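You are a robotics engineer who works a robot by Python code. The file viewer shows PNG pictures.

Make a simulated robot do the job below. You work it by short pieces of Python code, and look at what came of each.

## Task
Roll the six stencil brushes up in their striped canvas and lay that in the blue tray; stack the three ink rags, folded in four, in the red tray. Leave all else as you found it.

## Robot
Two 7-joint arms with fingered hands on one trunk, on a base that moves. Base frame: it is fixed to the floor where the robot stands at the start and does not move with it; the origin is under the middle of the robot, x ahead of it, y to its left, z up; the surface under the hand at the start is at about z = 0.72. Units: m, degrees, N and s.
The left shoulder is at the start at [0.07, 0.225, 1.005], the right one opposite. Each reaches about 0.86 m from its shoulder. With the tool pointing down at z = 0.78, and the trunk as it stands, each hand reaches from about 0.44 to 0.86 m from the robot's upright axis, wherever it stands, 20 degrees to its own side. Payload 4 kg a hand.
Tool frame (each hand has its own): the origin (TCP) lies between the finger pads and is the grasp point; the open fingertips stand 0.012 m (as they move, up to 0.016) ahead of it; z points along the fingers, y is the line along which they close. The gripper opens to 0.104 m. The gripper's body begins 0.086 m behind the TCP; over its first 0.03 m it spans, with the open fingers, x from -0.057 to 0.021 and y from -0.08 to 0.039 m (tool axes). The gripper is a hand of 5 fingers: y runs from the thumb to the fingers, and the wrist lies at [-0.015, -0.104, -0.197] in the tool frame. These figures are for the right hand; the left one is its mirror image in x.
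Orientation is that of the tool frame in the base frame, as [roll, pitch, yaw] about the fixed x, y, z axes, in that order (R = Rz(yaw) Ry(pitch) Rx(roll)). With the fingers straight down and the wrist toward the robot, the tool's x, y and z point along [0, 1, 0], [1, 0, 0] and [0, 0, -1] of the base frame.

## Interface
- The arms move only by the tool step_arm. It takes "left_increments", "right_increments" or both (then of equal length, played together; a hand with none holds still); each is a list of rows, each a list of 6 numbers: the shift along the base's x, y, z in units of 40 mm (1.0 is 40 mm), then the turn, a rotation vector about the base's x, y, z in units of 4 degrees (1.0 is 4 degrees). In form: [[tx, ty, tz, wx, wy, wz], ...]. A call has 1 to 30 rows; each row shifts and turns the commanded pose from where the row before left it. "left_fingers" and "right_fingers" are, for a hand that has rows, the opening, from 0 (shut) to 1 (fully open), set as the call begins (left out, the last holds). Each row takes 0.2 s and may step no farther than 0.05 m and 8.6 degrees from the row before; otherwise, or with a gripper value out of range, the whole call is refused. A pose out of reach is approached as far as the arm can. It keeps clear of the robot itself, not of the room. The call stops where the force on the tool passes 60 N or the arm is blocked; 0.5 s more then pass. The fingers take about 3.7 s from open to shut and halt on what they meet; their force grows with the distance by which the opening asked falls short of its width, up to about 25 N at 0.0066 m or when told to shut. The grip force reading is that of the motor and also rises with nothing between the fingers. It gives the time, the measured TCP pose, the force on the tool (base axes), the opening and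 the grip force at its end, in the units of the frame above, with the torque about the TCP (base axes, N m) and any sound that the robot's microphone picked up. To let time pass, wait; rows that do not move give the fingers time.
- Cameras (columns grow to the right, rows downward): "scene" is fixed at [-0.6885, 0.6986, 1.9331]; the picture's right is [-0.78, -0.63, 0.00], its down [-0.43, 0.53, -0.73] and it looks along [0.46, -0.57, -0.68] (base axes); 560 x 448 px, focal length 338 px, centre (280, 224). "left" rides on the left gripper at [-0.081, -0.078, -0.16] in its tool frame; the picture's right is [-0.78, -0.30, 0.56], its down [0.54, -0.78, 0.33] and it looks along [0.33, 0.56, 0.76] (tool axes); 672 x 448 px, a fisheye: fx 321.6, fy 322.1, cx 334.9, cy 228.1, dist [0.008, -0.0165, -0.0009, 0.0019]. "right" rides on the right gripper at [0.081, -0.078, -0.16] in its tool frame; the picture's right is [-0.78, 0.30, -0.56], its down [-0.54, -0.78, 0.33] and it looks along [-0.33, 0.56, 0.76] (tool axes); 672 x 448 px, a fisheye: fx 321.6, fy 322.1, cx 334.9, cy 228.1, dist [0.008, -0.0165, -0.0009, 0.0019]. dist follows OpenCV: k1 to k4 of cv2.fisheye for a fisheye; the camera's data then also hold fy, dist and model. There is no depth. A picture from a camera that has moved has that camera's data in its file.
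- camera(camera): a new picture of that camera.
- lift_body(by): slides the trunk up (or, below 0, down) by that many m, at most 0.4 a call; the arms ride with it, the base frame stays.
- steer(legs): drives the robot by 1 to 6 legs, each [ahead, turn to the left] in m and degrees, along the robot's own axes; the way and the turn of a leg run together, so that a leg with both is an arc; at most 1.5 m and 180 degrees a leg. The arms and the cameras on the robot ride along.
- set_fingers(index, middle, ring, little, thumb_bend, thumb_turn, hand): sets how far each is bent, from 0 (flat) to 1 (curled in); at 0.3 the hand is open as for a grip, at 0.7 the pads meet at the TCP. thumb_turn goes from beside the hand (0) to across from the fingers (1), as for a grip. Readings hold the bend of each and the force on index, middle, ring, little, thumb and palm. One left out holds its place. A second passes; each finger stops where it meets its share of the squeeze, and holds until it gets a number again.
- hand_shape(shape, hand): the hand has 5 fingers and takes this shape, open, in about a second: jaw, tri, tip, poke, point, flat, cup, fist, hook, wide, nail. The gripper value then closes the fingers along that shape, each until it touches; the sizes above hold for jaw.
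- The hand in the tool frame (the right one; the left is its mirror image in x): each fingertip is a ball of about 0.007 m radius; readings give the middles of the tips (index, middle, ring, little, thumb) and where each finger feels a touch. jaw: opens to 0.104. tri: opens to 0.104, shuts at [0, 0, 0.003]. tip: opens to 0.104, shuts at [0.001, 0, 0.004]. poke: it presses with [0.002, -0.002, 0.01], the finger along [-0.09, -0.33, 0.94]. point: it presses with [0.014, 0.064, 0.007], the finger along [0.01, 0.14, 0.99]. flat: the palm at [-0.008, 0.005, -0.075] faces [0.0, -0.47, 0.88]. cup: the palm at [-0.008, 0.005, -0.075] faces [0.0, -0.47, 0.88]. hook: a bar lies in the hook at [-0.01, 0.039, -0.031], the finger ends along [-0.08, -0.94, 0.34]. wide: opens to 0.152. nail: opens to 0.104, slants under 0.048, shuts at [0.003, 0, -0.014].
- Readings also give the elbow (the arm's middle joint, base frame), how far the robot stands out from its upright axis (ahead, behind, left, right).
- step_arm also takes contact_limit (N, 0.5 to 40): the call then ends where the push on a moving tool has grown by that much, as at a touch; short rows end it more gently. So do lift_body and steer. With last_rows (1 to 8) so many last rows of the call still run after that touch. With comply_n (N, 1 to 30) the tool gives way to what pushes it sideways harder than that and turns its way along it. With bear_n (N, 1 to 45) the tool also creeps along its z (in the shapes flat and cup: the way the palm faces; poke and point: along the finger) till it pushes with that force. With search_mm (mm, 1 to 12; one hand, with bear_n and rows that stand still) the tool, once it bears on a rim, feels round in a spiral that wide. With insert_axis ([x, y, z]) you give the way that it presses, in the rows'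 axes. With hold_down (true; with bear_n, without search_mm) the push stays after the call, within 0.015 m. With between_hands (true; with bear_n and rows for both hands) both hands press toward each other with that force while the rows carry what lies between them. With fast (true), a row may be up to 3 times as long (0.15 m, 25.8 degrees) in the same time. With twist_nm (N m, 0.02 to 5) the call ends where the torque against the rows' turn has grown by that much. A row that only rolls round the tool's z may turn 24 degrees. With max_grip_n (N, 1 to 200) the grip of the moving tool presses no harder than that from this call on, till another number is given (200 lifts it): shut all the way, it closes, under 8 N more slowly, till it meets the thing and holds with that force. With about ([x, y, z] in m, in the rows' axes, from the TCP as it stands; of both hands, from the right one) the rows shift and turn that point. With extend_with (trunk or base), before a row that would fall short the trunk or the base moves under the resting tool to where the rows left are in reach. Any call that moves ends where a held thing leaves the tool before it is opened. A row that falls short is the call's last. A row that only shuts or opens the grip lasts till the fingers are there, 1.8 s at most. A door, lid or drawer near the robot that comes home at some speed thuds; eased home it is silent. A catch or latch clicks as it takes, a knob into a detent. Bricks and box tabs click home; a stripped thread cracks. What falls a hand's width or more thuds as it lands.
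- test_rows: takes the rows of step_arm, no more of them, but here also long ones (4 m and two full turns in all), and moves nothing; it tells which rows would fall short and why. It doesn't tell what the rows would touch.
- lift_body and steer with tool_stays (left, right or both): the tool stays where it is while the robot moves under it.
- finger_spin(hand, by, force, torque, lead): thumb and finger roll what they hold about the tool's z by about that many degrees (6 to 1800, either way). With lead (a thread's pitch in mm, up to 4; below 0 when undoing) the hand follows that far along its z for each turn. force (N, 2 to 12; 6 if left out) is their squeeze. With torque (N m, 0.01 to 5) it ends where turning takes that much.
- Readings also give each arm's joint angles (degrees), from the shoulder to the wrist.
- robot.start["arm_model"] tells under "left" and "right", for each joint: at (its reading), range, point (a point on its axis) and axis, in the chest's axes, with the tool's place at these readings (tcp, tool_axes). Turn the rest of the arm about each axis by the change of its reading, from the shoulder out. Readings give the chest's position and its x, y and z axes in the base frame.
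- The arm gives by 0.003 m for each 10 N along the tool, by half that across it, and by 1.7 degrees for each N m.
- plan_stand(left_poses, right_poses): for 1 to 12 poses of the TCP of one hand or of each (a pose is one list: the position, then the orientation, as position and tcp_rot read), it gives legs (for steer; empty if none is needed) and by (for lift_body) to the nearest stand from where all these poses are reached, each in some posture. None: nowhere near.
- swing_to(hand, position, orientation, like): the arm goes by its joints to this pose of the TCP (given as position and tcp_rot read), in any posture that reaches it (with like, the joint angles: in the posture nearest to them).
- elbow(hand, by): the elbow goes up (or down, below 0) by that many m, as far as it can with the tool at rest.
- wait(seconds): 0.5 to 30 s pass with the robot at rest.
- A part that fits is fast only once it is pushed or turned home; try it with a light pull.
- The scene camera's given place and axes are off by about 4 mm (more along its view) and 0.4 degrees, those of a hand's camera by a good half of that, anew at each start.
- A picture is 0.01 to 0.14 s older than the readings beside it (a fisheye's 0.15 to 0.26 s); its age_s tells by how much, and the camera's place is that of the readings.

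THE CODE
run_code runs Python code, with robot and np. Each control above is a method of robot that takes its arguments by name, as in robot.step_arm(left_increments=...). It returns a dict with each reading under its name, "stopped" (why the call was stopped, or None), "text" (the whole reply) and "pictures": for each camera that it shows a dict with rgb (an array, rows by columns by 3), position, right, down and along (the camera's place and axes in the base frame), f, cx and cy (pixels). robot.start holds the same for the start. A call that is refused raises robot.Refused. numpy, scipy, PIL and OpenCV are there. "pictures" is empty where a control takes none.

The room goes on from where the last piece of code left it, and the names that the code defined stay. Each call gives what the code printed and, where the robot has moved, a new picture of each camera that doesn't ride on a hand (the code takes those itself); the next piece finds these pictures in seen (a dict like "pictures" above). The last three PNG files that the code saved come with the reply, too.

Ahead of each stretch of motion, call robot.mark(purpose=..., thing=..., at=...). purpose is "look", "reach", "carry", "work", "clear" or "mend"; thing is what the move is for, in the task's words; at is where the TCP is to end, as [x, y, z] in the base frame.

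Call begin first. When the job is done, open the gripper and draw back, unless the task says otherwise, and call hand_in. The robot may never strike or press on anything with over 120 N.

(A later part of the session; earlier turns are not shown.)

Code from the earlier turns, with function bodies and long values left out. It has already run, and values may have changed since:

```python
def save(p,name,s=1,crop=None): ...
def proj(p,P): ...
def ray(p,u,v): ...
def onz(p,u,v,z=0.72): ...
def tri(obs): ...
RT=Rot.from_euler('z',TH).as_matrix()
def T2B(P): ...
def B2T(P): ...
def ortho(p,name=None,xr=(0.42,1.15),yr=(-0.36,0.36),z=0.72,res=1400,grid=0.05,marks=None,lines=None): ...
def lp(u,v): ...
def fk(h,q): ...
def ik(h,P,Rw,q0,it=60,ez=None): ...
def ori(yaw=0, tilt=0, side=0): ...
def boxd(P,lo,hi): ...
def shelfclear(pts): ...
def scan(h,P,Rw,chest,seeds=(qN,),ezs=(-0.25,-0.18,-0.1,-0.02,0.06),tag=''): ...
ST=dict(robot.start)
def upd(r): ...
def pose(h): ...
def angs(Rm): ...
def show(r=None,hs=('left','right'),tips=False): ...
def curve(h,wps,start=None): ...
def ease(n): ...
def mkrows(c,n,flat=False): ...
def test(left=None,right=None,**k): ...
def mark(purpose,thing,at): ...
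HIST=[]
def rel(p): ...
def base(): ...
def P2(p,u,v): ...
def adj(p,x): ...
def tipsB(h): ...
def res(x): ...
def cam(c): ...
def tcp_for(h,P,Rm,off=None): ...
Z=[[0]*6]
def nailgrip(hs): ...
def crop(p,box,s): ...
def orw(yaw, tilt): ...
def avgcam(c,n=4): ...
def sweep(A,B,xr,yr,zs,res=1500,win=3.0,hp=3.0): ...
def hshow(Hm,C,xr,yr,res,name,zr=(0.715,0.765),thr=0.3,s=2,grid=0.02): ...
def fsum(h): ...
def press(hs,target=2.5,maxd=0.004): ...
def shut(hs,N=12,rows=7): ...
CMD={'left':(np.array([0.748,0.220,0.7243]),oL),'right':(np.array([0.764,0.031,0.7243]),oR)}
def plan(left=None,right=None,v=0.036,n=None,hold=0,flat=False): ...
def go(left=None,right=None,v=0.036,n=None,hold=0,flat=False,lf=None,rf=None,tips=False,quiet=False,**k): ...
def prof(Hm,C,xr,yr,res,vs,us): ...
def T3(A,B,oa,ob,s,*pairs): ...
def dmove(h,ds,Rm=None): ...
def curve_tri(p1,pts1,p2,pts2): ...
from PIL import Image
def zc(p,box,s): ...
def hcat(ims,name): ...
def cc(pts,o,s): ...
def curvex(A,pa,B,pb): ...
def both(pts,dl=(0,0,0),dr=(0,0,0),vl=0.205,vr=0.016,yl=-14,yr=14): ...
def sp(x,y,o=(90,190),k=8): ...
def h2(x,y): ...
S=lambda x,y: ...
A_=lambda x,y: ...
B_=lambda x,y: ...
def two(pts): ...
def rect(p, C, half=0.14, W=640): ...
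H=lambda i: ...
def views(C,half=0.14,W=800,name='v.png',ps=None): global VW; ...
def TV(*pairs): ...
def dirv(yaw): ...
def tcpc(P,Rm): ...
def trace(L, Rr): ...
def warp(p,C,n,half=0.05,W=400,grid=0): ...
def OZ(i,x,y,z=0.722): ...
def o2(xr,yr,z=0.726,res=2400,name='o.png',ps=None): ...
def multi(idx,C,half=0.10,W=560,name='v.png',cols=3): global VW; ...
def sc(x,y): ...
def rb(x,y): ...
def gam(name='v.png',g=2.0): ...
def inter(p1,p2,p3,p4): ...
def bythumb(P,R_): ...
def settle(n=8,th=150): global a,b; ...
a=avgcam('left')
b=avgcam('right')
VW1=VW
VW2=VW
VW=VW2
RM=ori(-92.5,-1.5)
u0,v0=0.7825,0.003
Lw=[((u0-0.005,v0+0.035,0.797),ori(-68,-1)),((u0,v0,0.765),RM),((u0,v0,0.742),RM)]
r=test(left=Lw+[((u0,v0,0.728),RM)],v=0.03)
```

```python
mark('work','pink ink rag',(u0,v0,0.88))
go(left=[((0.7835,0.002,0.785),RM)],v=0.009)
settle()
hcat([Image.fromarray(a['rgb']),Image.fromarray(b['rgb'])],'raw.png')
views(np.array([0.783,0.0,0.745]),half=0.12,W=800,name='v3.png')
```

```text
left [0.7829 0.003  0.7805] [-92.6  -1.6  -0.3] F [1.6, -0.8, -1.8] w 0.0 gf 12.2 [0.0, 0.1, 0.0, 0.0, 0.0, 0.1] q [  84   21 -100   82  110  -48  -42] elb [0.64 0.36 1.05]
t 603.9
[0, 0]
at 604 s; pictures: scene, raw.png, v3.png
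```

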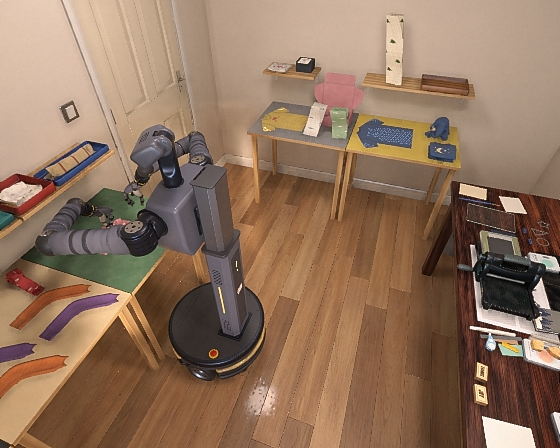

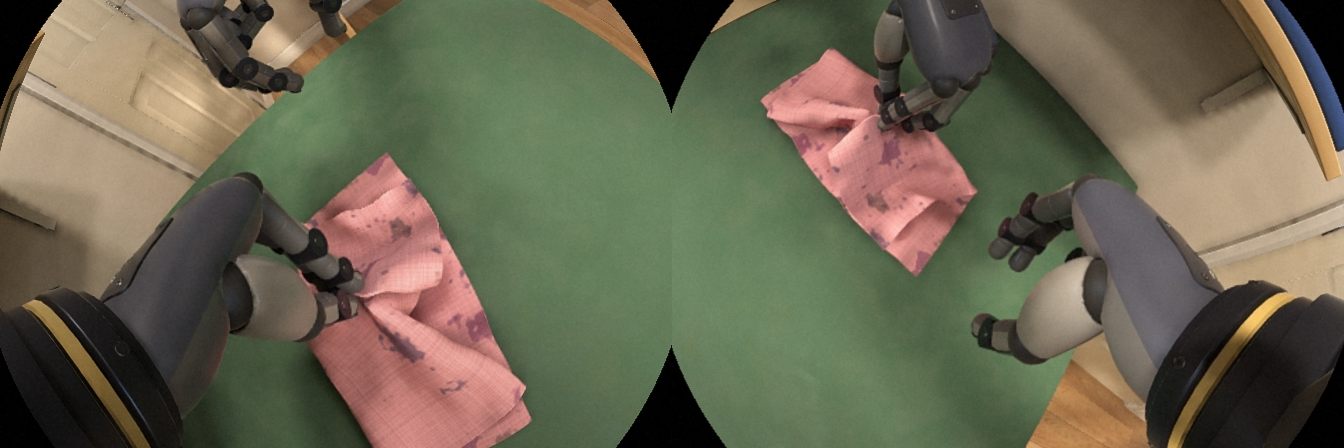

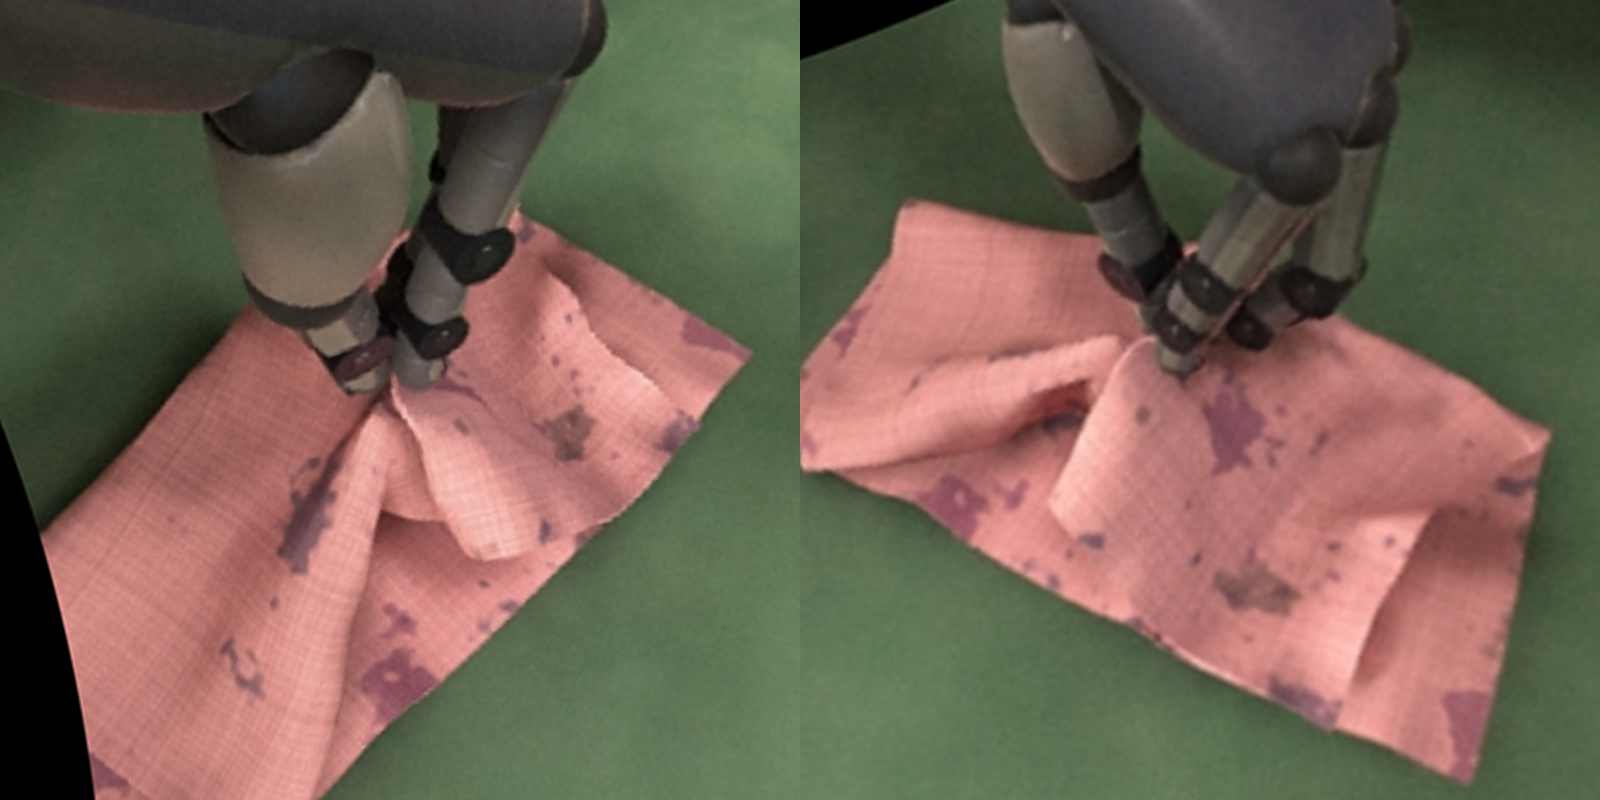

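```python
for i,(c,p) in enumerate(HIST):
    if c!='left':continue
    al=RT.T@np.array(p['along']);P=B2T(p['position'])
    if al[1]<-0.4 and al[0]>0.1: print(i,np.round(P,3),np.round(al,2), HIST[i+1][0] if i+1<len(HIST) else None)
```

```text
0 [0.701 0.21  0.958] [ 0.43 -0.56 -0.71] right
2 [0.857 0.202 0.897] [ 0.4  -0.58 -0.71] right
4 [0.858 0.203 0.88 ] [ 0.4  -0.58 -0.71] right
6 [0.82  0.205 0.901] [ 0.4  -0.58 -0.71] right
8 [0.82  0.205 0.901] [ 0.4  -0.58 -0.71] right
10 [0.876 0.206 0.862] [ 0.35 -0.6  -0.72] right
12 [0.877 0.205 0.886] [ 0.34 -0.59 -0.73] right
20 [0.68  0.037 0.891] [ 0.33 -0.55 -0.77] right
22 [0.678 0.034 0.897] [ 0.34 -0.55 -0.76] right
26 [ 0.485 -0.034  0.884] [ 0.29 -0.57 -0.76] left
59 [0.526 0.17  0.93 ] [ 0.42 -0.49 -0.76] right
61 [0.527 0.17  0.918] [ 0.42 -0.49 -0.76] right
63 [0.549 0.171 0.917] [ 0.42 -0.5  -0.76] right
65 [0.518 0.169 0.915] [ 0.42 -0.49 -0.76] right
67 [0.545 0.173 0.913] [ 0.41 -0.5  -0.76] right
69 [0.545 0.173 0.913] [ 0.41 -0.5  -0.76] right
128 [0.55  0.171 0.901] [ 0.41 -0.51 -0.76] right
130 [0.546 0.181 0.913] [ 0.41 -0.55 -0.72] right
132 [0.557 0.192 0.963] [ 0.41 -0.55 -0.73] right
134 [0.609 0.19  0.896] [ 0.41 -0.55 -0.73] right
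194 [0.69  0.068 1.023] [ 0.2  -0.69 -0.7 ] left
195 [0.69  0.068 1.023] [ 0.2  -0.69 -0.7 ] right
198 [0.69  0.068 1.023] [ 0.2  -0.69 -0.7 ] right
200 [0.69  0.068 1.023] [ 0.2  -0.69 -0.7 ] right
228 [0.688 0.078 0.891] [ 0.33 -0.55 -0.77] right
230 [0.688 0.076 0.892] [ 0.33 -0.54 -0.77] right
232 [0.686 0.084 1.038] [ 0.35 -0.54 -0.77] right
243 [0.681 0.083 1.262] [ 0.38 -0.53 -0.76] right
245 [0.681 0.083 1.262] [ 0.38 -0.53 -0.76] right
260 [0.675 0.164 1.026] [ 0.32 -0.64 -0.7 ] right
262 [0.675 0.164 1.026] [ 0.32 -0.64 -0.7 ] right
265 [0.675 0.164 1.026] [ 0.32 -0.64 -0.7 ] right
267 [0.675 0.164 1.026] [ 0.32 -0.64 -0.7 ] right
269 [0.673 0.164 1.027] [ 0.32 -0.64 -0.69] right
271 [0.675 0.164 1.026] [ 0.32 -0.64 -0.7 ] right
273 [0.674 0.165 1.026] [ 0.32 -0.64 -0.7 ] right
275 [0.674 0.164 1.026] [ 0.32 -0.64 -0.7 ] right
277 [0.675 0.164 1.026] [ 0.32 -0.64 -0.7 ] right
279 [0.675 0.164 1.026] [ 0.32 -0.64 -0.7 ] right
281 [0.675 0.164 1.026] [ 0.32 -0.64 -0.7 ] right
304 [0.691 0.09  0.892] [ 0.33 -0.54 -0.77] right
306 [0.689 0.093 1.034] [ 0.35 -0.53 -0.77] right
312 [0.805 0.284 0.891] [ 0.47 -0.43 -0.77] left
313 [0.811 0.271 0.908] [ 0.47 -0.41 -0.78] left
314 [0.811 0.271 0.909] [ 0.47 -0.41 -0.78] right
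316 [0.8   0.333 0.848] [ 0.5  -0.75 -0.43] right
318 [0.815 0.265 0.894] [ 0.43 -0.46 -0.78] right
320 [0.815 0.263 0.893] [ 0.43 -0.45 -0.78] right
322 [0.793 0.286 0.91 ] [ 0.51 -0.52 -0.68] right
324 [0.811 0.291 0.89 ] [ 0.43 -0.5  -0.75] right
326 [0.811 0.29  0.89 ] [ 0.43 -0.49 -0.76] right
328 [0.775 0.267 0.917] [ 0.49 -0.42 -0.76] right
330 [0.775 0.267 0.917] [ 0.49 -0.42 -0.76] right
332 [0.798 0.304 0.886] [ 0.45 -0.53 -0.72] right
372 [0.706 0.077 0.892] [ 0.31 -0.55 -0.77] right
374 [0.705 0.076 0.892] [ 0.31 -0.55 -0.78] right
376 [0.707 0.077 0.941] [ 0.31 -0.55 -0.78] right
at 604 s; pictures: none, as the robot has not moved
```

```python
def pr(i): return (HIST[i][1],HIST[i+1][1])
views(np.array([0.768,0.0,0.735]),half=0.13,W=700,name='h1.png',ps=pr(228))
views(np.array([0.768,0.0,0.735]),half=0.13,W=700,name='h2.png',ps=pr(230))
views(np.array([0.77,0.012,0.735]),half=0.13,W=700,name='h3.png',ps=pr(304))
print(ST['left_torque'])
```

```text
[0.22, 0.05, -0.11]
at 604 s; pictures: h1.png, h2.png, h3.png
```

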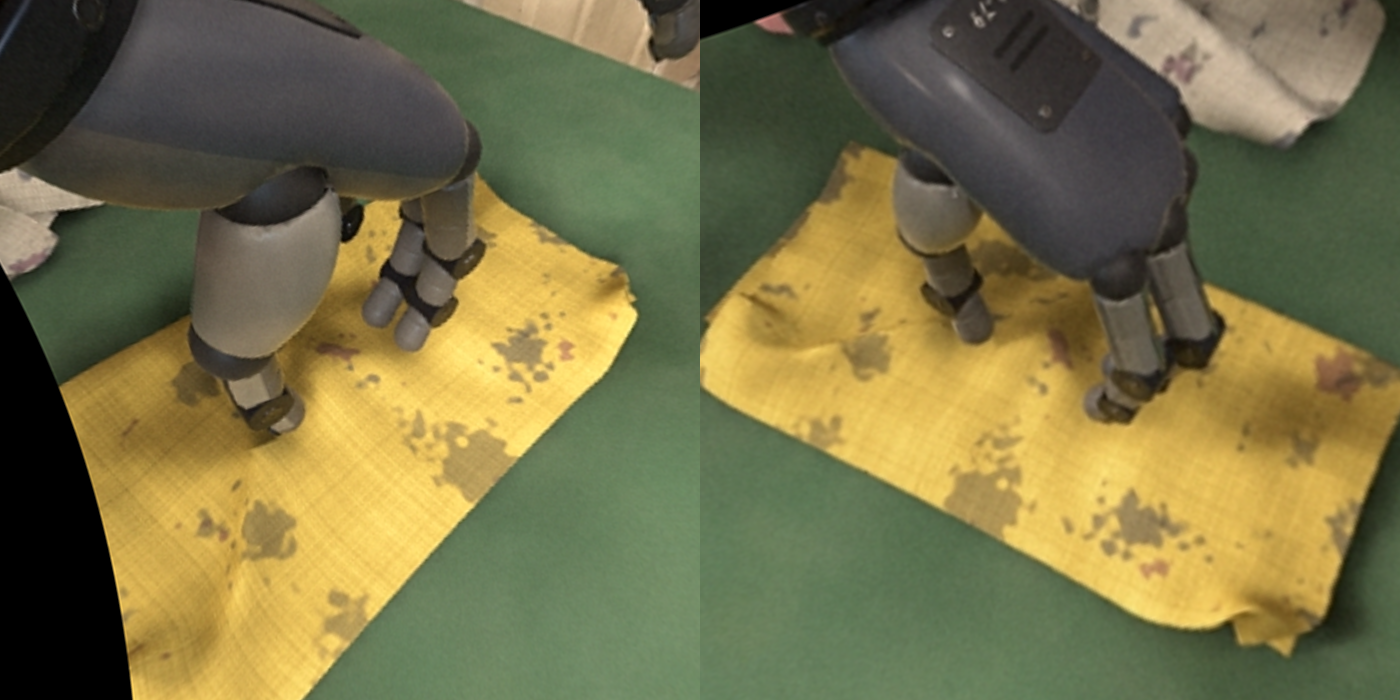

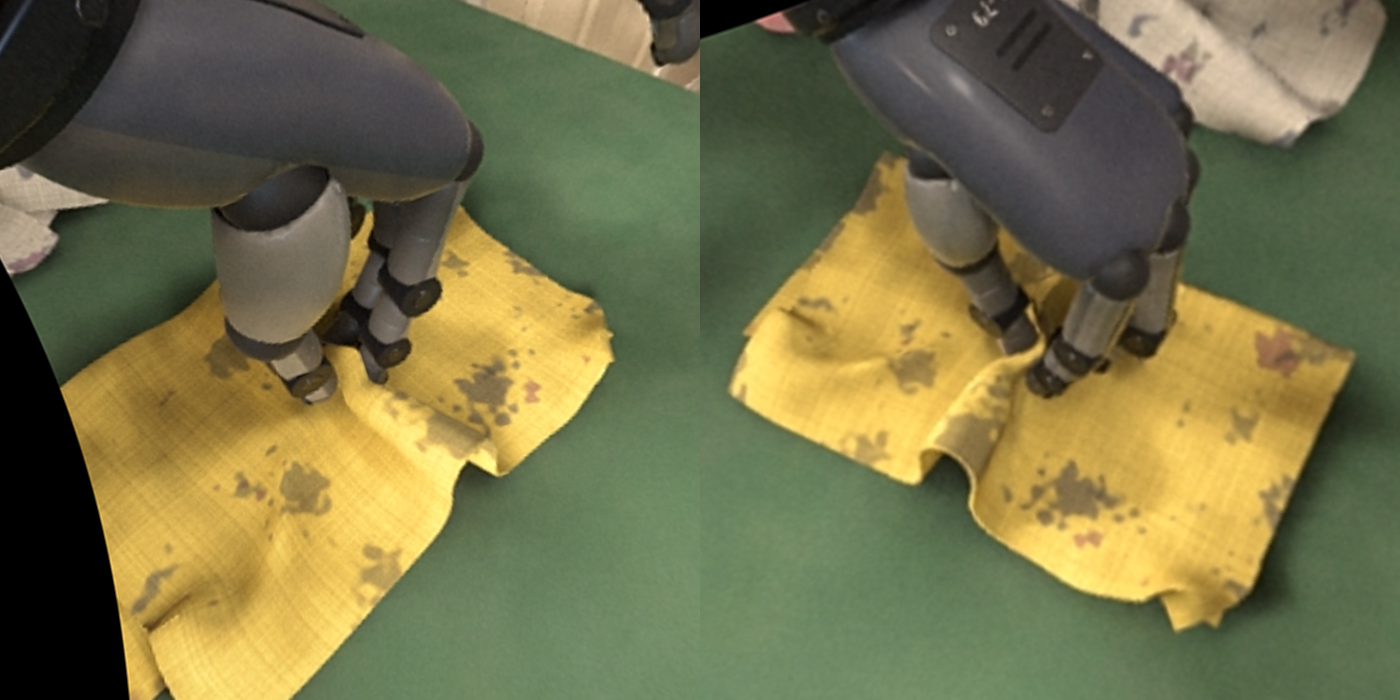

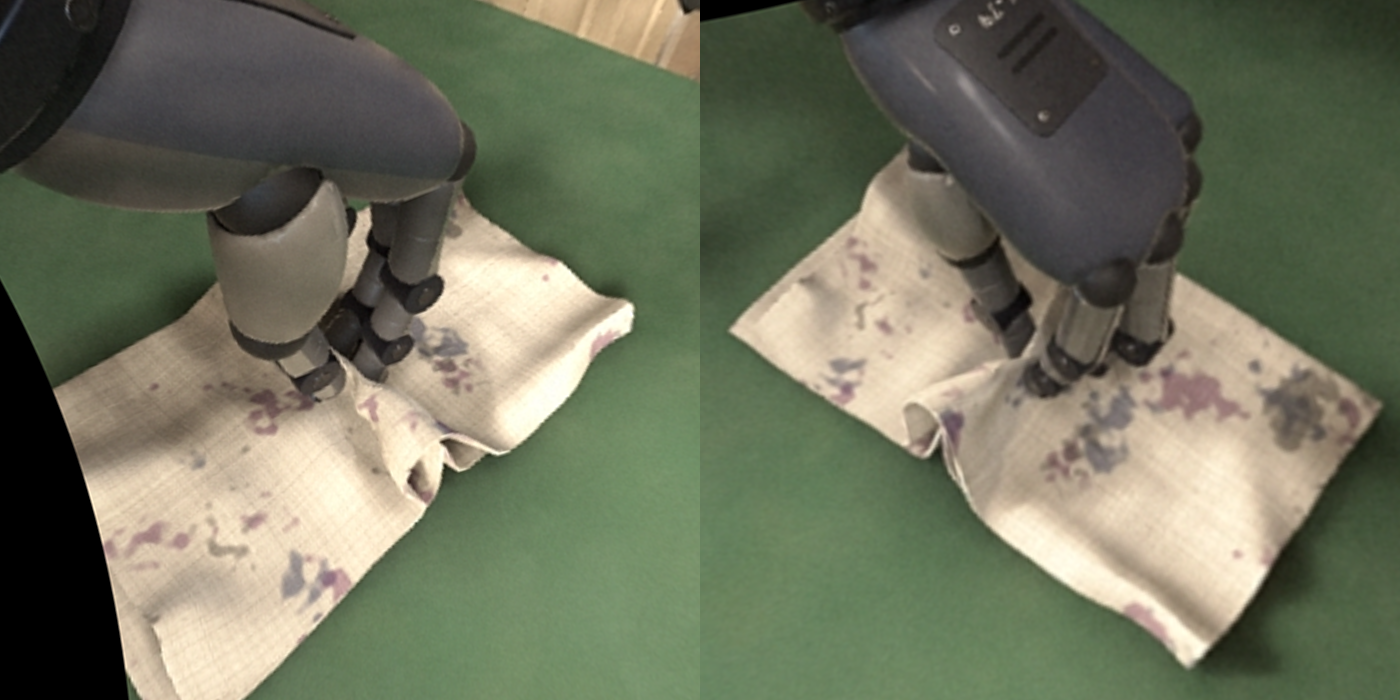

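```python
a=avgcam('left');b=avgcam('right')
o2((0.66,0.90),(-0.17,0.17),z=0.722)
views(np.array([0.783,0.0,0.74]),half=0.15,W=800,name='v3.png')
```

```text
at 604 s; pictures: o.png, v3.png
```

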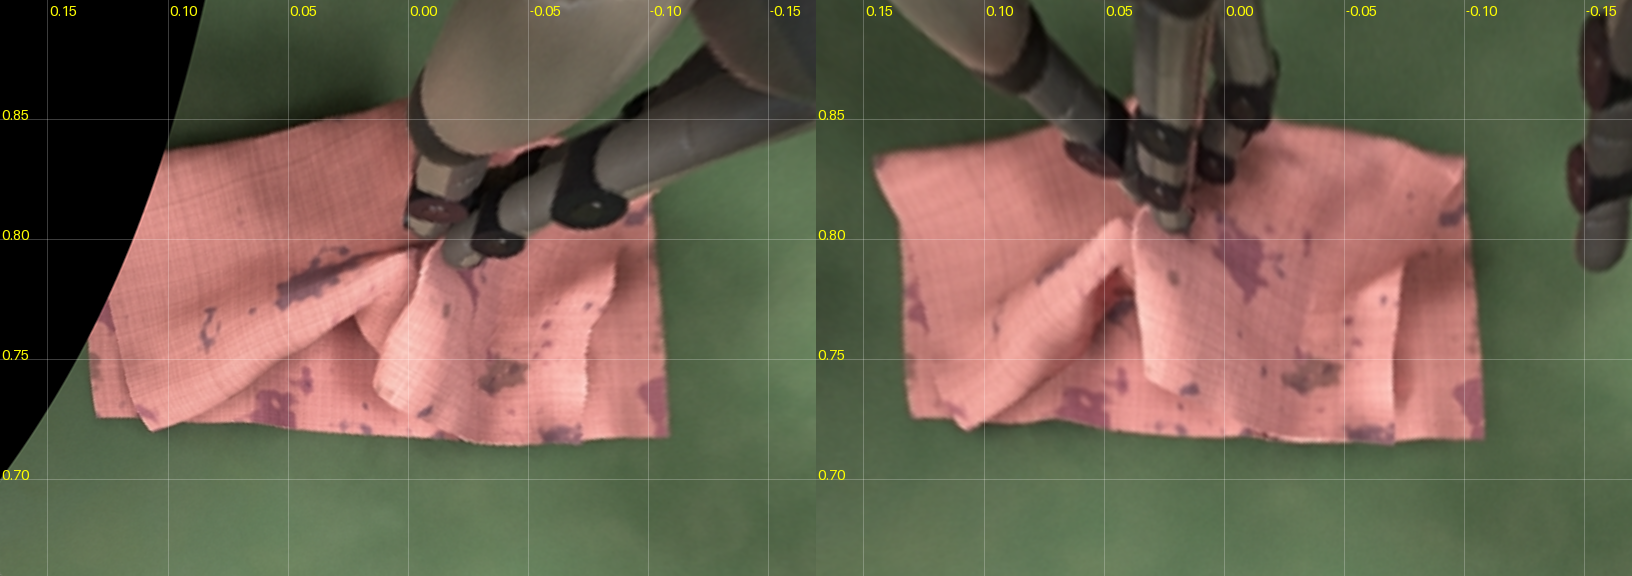

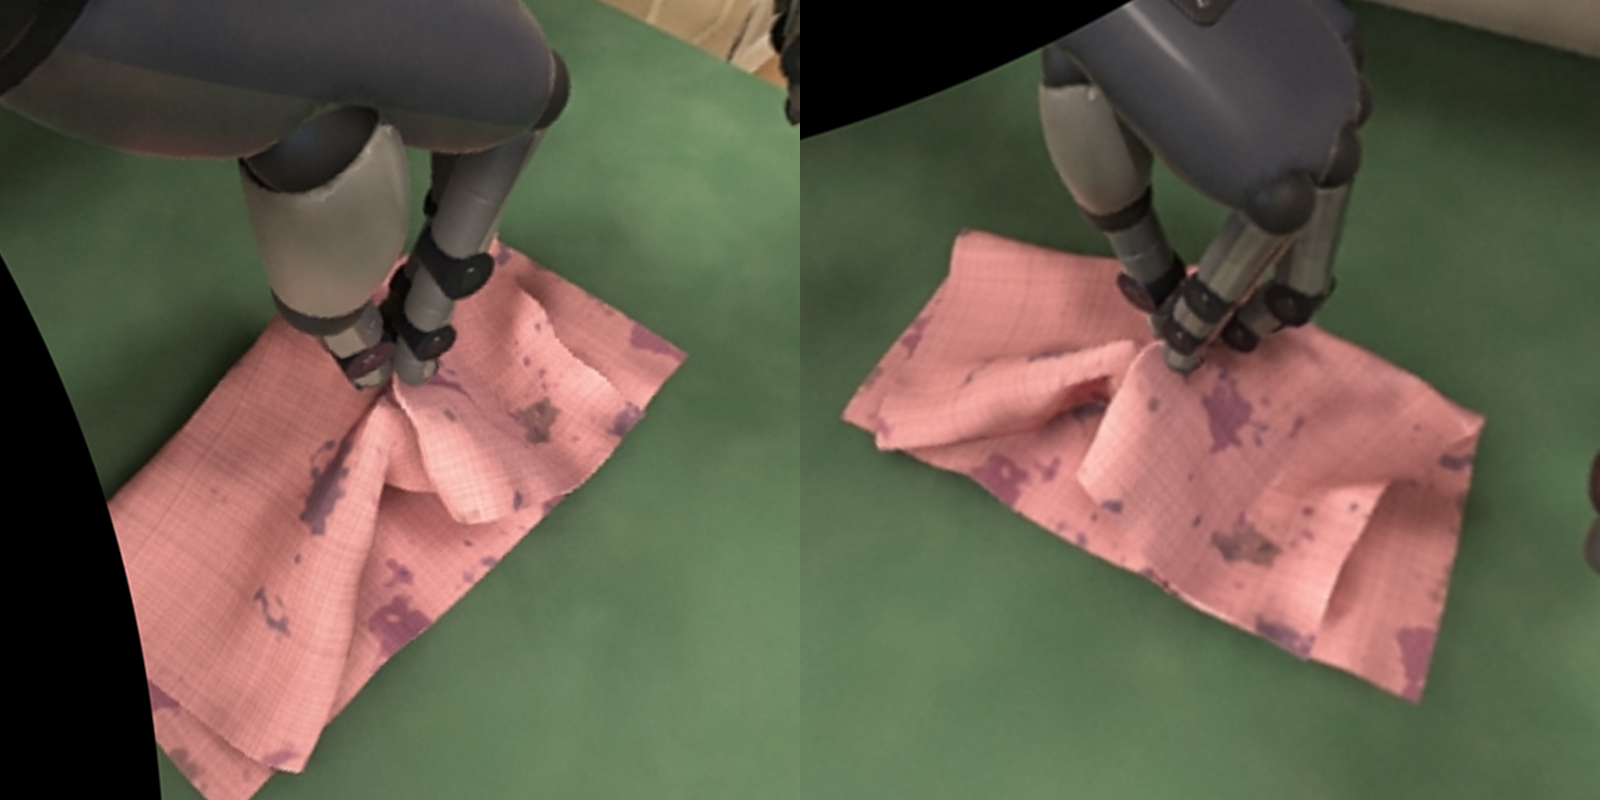

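```python
RM=ori(-92,1.0)
u0,v0=0.7825,0.010
mark('mend','pink ink rag',(u0,v0,0.7315))
go(left=[((u0,v0-0.002,0.752),RM),((u0,v0,0.7315),RM)],v=0.011,tips=True)
print(ST['left_torque'])
settle()
views(np.array([0.783,0.0,0.735]),half=0.15,W=800,name='v3.png')
```

```text
left [0.7824 0.0105 0.7331] [-92.1   0.9   0.2] F [0.2, -0.5, 11.8] w 0.0 gf 12.0 [0.0, 0.1, 0.0, 0.0, 0.5, 0.1] q [  78   22 -100   79  110  -44  -48] elb [0.64 0.36 1.02]
   tips [[-0.0084, 0.0012, 0.0032], [0.0075, 0.0026, 0.0038], [0.0249, -0.0043, -0.0662], [0.0365, -0.0064, -0.0712], [0.0019, -0.0084, 0.005]] [0.7, 0.71, 1.0, 1.0, 0.7, 1.0]
t 605.5
[0.58, 0.09, 0.03]
[0, 0]
at 606 s; pictures: scene, v3.png
```

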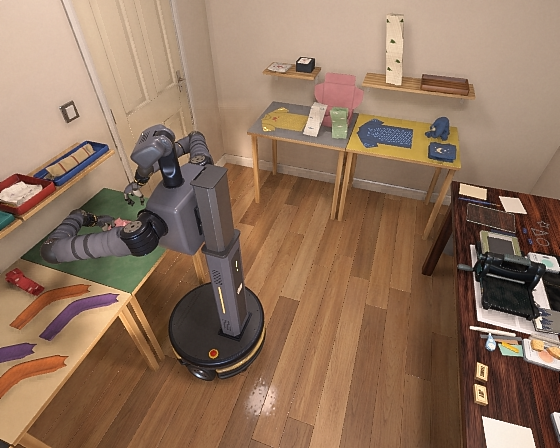

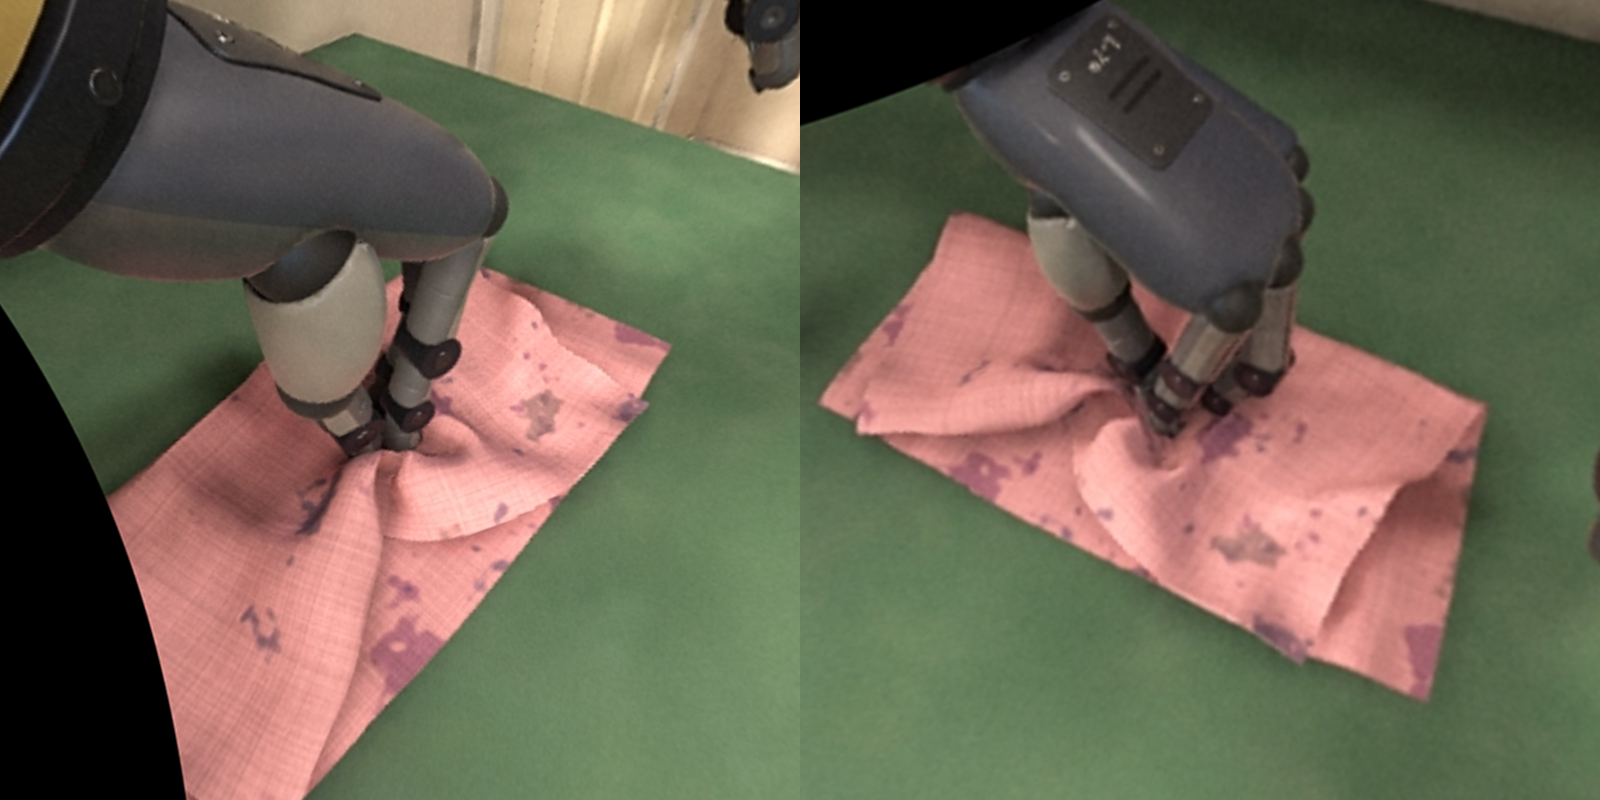

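```python
r=robot.step_arm(left_increments=Z*2,left_fingers=0.5);show(r,['left'],tips=True);print(ST['left_torque'])
settle()
views(np.array([0.783,0.0,0.735]),half=0.15,W=800,name='v3.png')
o2((0.66,0.90),(-0.17,0.17),z=0.724)
```

```text
left [0.7836 0.0105 0.7334] [-92.1   0.9   0.2] F [1.0, -1.1, 0.3] w 0.0521 gf 0.1 [0.0, 0.0, 0.1, 0.0, 0.1, 0.1] q [  78   22 -100   79  110  -44  -48] elb [0.64 0.36 1.02]
   tips [[-0.0092, 0.0334, 0.0043], [0.0083, 0.0323, 0.0039], [0.0248, -0.0062, -0.0565], [0.0362, -0.0074, -0.0622], [0.0002, -0.0345, 0.0012]] [0.5, 0.5, 0.95, 0.96, 0.5, 1.0]
t 607.9
[0.32, -0.11, -0.08]
[0, 0]
at 608 s; pictures: scene, v3.png, o.png
```

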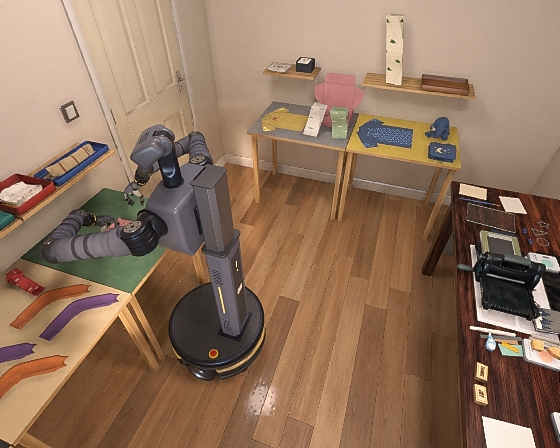

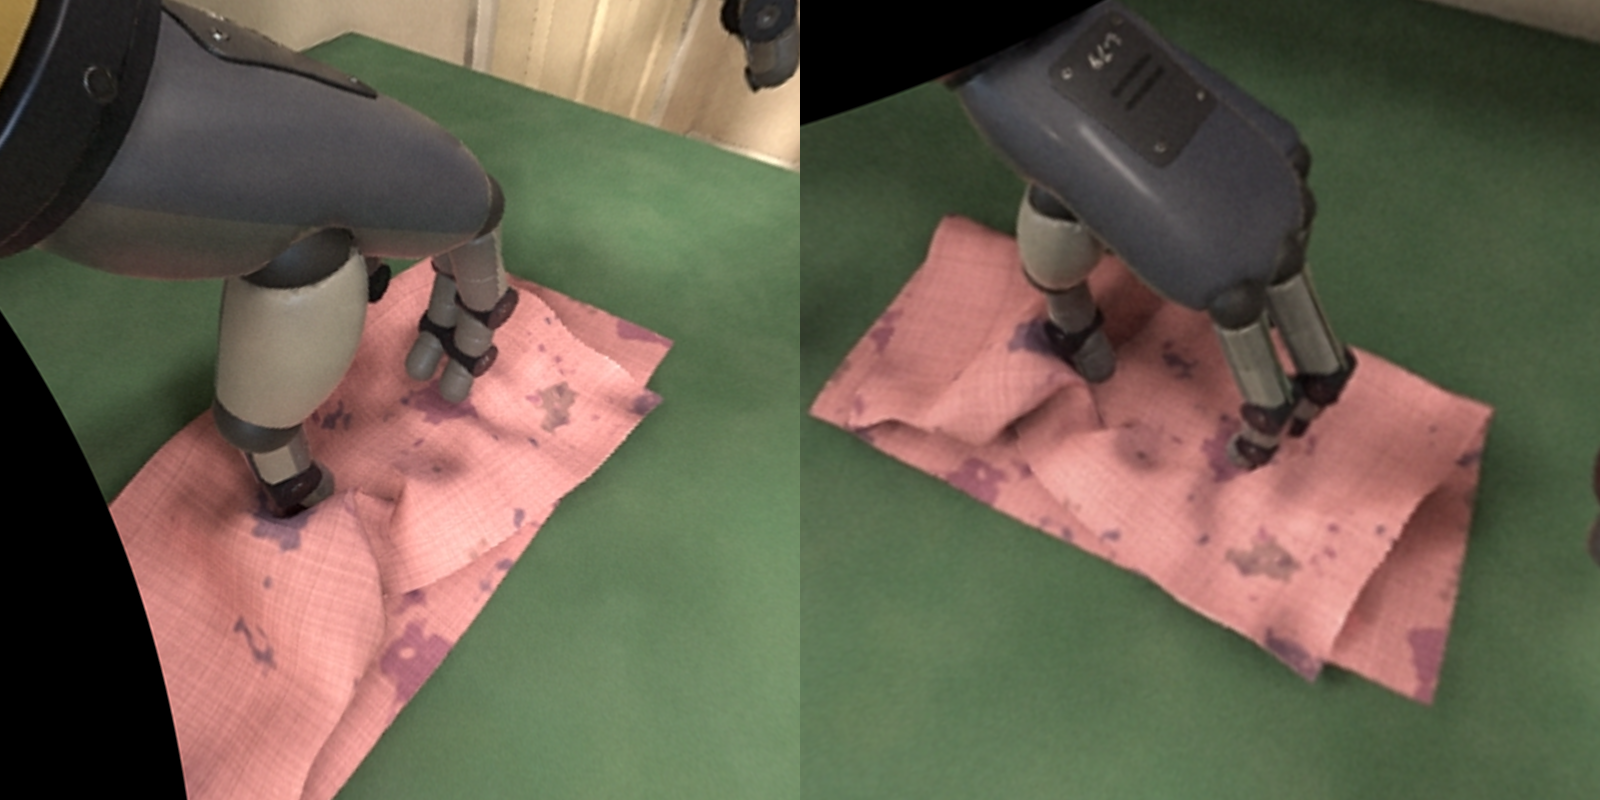

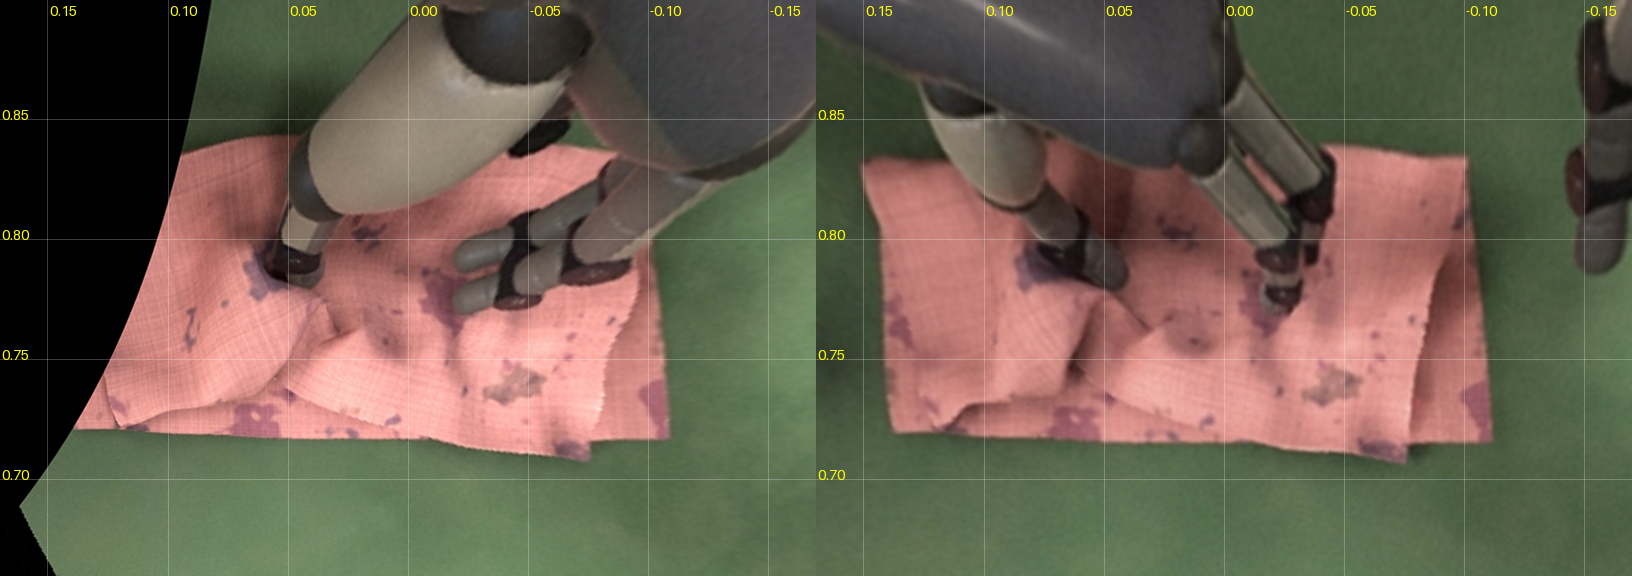

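```python
a=avgcam('left');b=avgcam('right')
views(np.array([0.77,0.09,0.73]),half=0.075,W=800,name='v.png');VW1=VW
views(np.array([0.77,-0.06,0.73]),half=0.075,W=800,name='v2.png');VW2=VW
```

```text
at 608 s; pictures: v.png, v2.png
```

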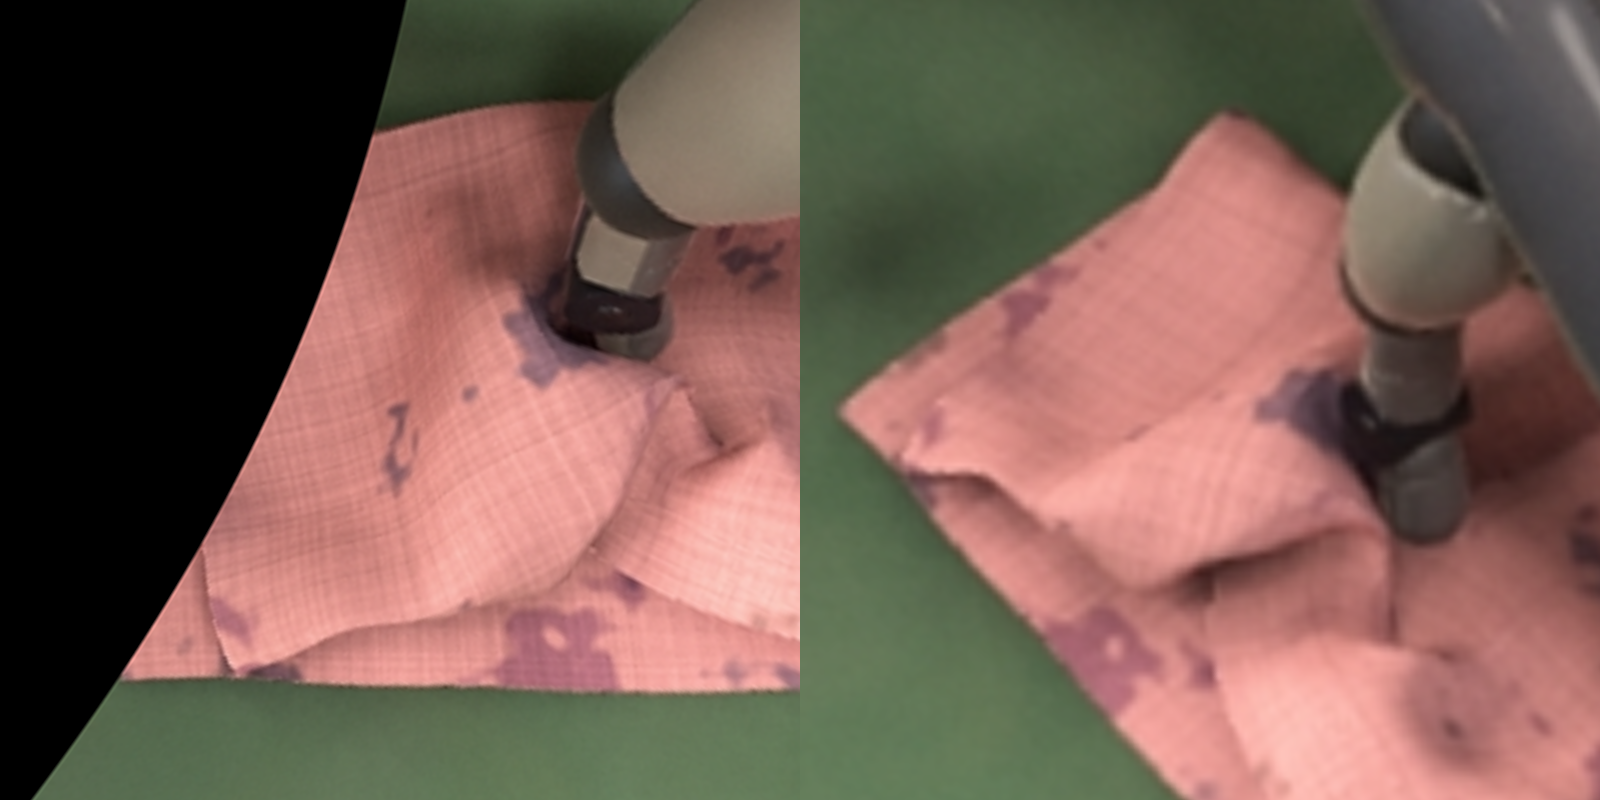

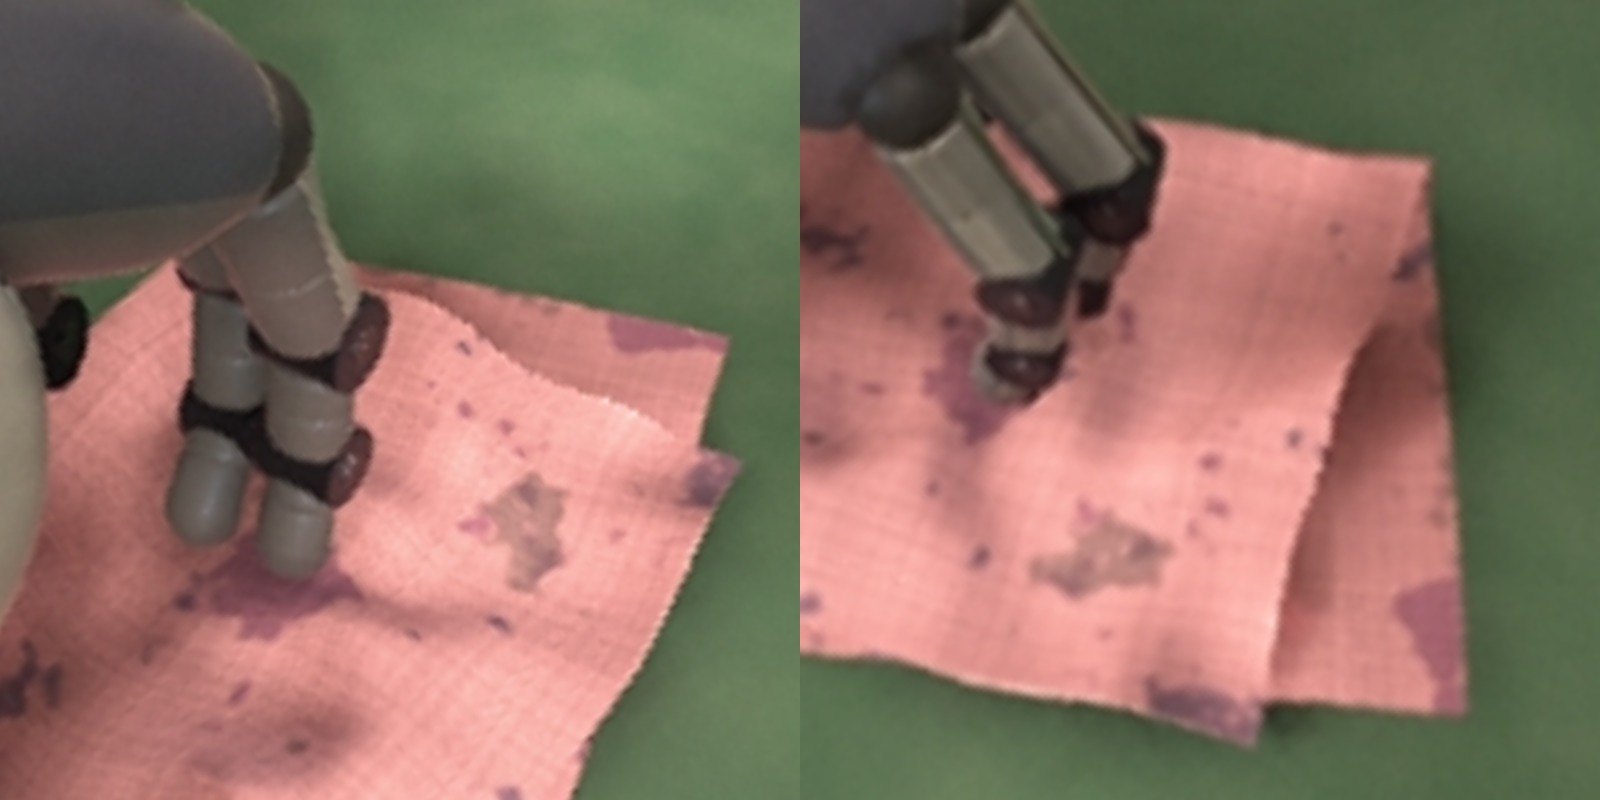

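```python
RL1=ori(-84,0.5);RR1=ori(4,0)
Lw=[((0.782,0.014,0.768),ori(-91,1)),((0.762,0.060,0.776),ori(-88,1)),((0.747,0.100,0.765),RL1),((0.747,0.100,0.748),RL1)]
Rw=[((0.716,-0.128,0.815),ori(11,-2)),((0.725,-0.09,0.79),ori(8,-1)),((0.734,-0.056,0.765),RR1),((0.734,-0.056,0.748),RR1)]
L2=[((0.747,0.100,0.728),RL1)];R2=[((0.734,-0.056,0.7315),RR1)]
r=test(left=Lw+L2+[((0.747,0.12,0.73),ori(-93,0.5))],right=Rw+R2+[((0.739,-0.085,0.73),ori(18,0))],v=0.016)
if 'every row is in reach' in r['text']:
    mark('mend','pink ink rag',(0.747,0.100,0.732))
    go(left=Lw,right=Rw,v=0.016,lf=0.03,rf=0.03)
    go(left=L2,right=R2,n=4,tips=True)
    settle()
    views(np.array([0.775,0.015,0.73]),half=0.15,W=800,name='v3.png')
    o2((0.66,0.90),(-0.17,0.17),z=0.724)
```

```text
16 rows: every row is in reach
left [0.7452 0.1012 0.7415] [-83.8   0.7  -0.3] F [2.1, 1.5, 0.4] w 0.001 gf 0.1 [0.0, 0.1, 0.1, 0.1, 0.0, 0.1] q [  82   40 -106   98  104  -38  -37] elb [0.59 0.45 1.04]
right [ 0.7338 -0.0555  0.748 ] [ 4.2 -0.1 -0.3] F [1.3, 0.3, 1.3] w 0.0029 gf 0.0 [0.0, 0.0, 0.0, 0.0, 0.0, 0.0] q [  70   38  -95  120 -150   78  -94] elb [ 0.58 -0.38  0.99]
t 611.0
left [0.7458 0.099  0.7331] [-83.8   1.    0. ] F [-0.6, 1.5, 22.2] w 0.0051 gf 0.1 [0.0, 0.0, 0.1, 0.0, 0.1, 0.0] q [  80   39 -105   97  103  -37  -38] elb [0.59 0.45 1.04]
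   tips [[-0.0083, 0.0068, 0.0039], [0.0094, 0.0086, 0.0031], [0.0248, -0.0062, -0.0565], [0.0362, -0.0074, -0.0622], [-0.0002, -0.01, 0.0033]] [0.7, 0.69, 0.95, 0.96, 0.68, 1.0]
right [ 0.733  -0.0555  0.7333] [ 4.2 -0.   0.2] F [0.9, 0.4, 2.4] w 0.003 gf 0.0 [0.0, 0.0, 0.1, 0.1, 0.0, 0.0] q [  68   38  -96  119 -152   76  -94] elb [ 0.58 -0.38  0.98]
   tips [[0.0073, 0.0095, 0.003], [-0.0089, 0.0081, 0.0046], [-0.0252, -0.0071, -0.0547], [-0.0356, -0.0095, -0.0631], [-0.0002, -0.0101, 0.0031]] [0.68, 0.69, 0.95, 0.96, 0.68, 1.0]
t 612.3
[0, 0]
at 612 s; pictures: scene, v3.png, o.png
```

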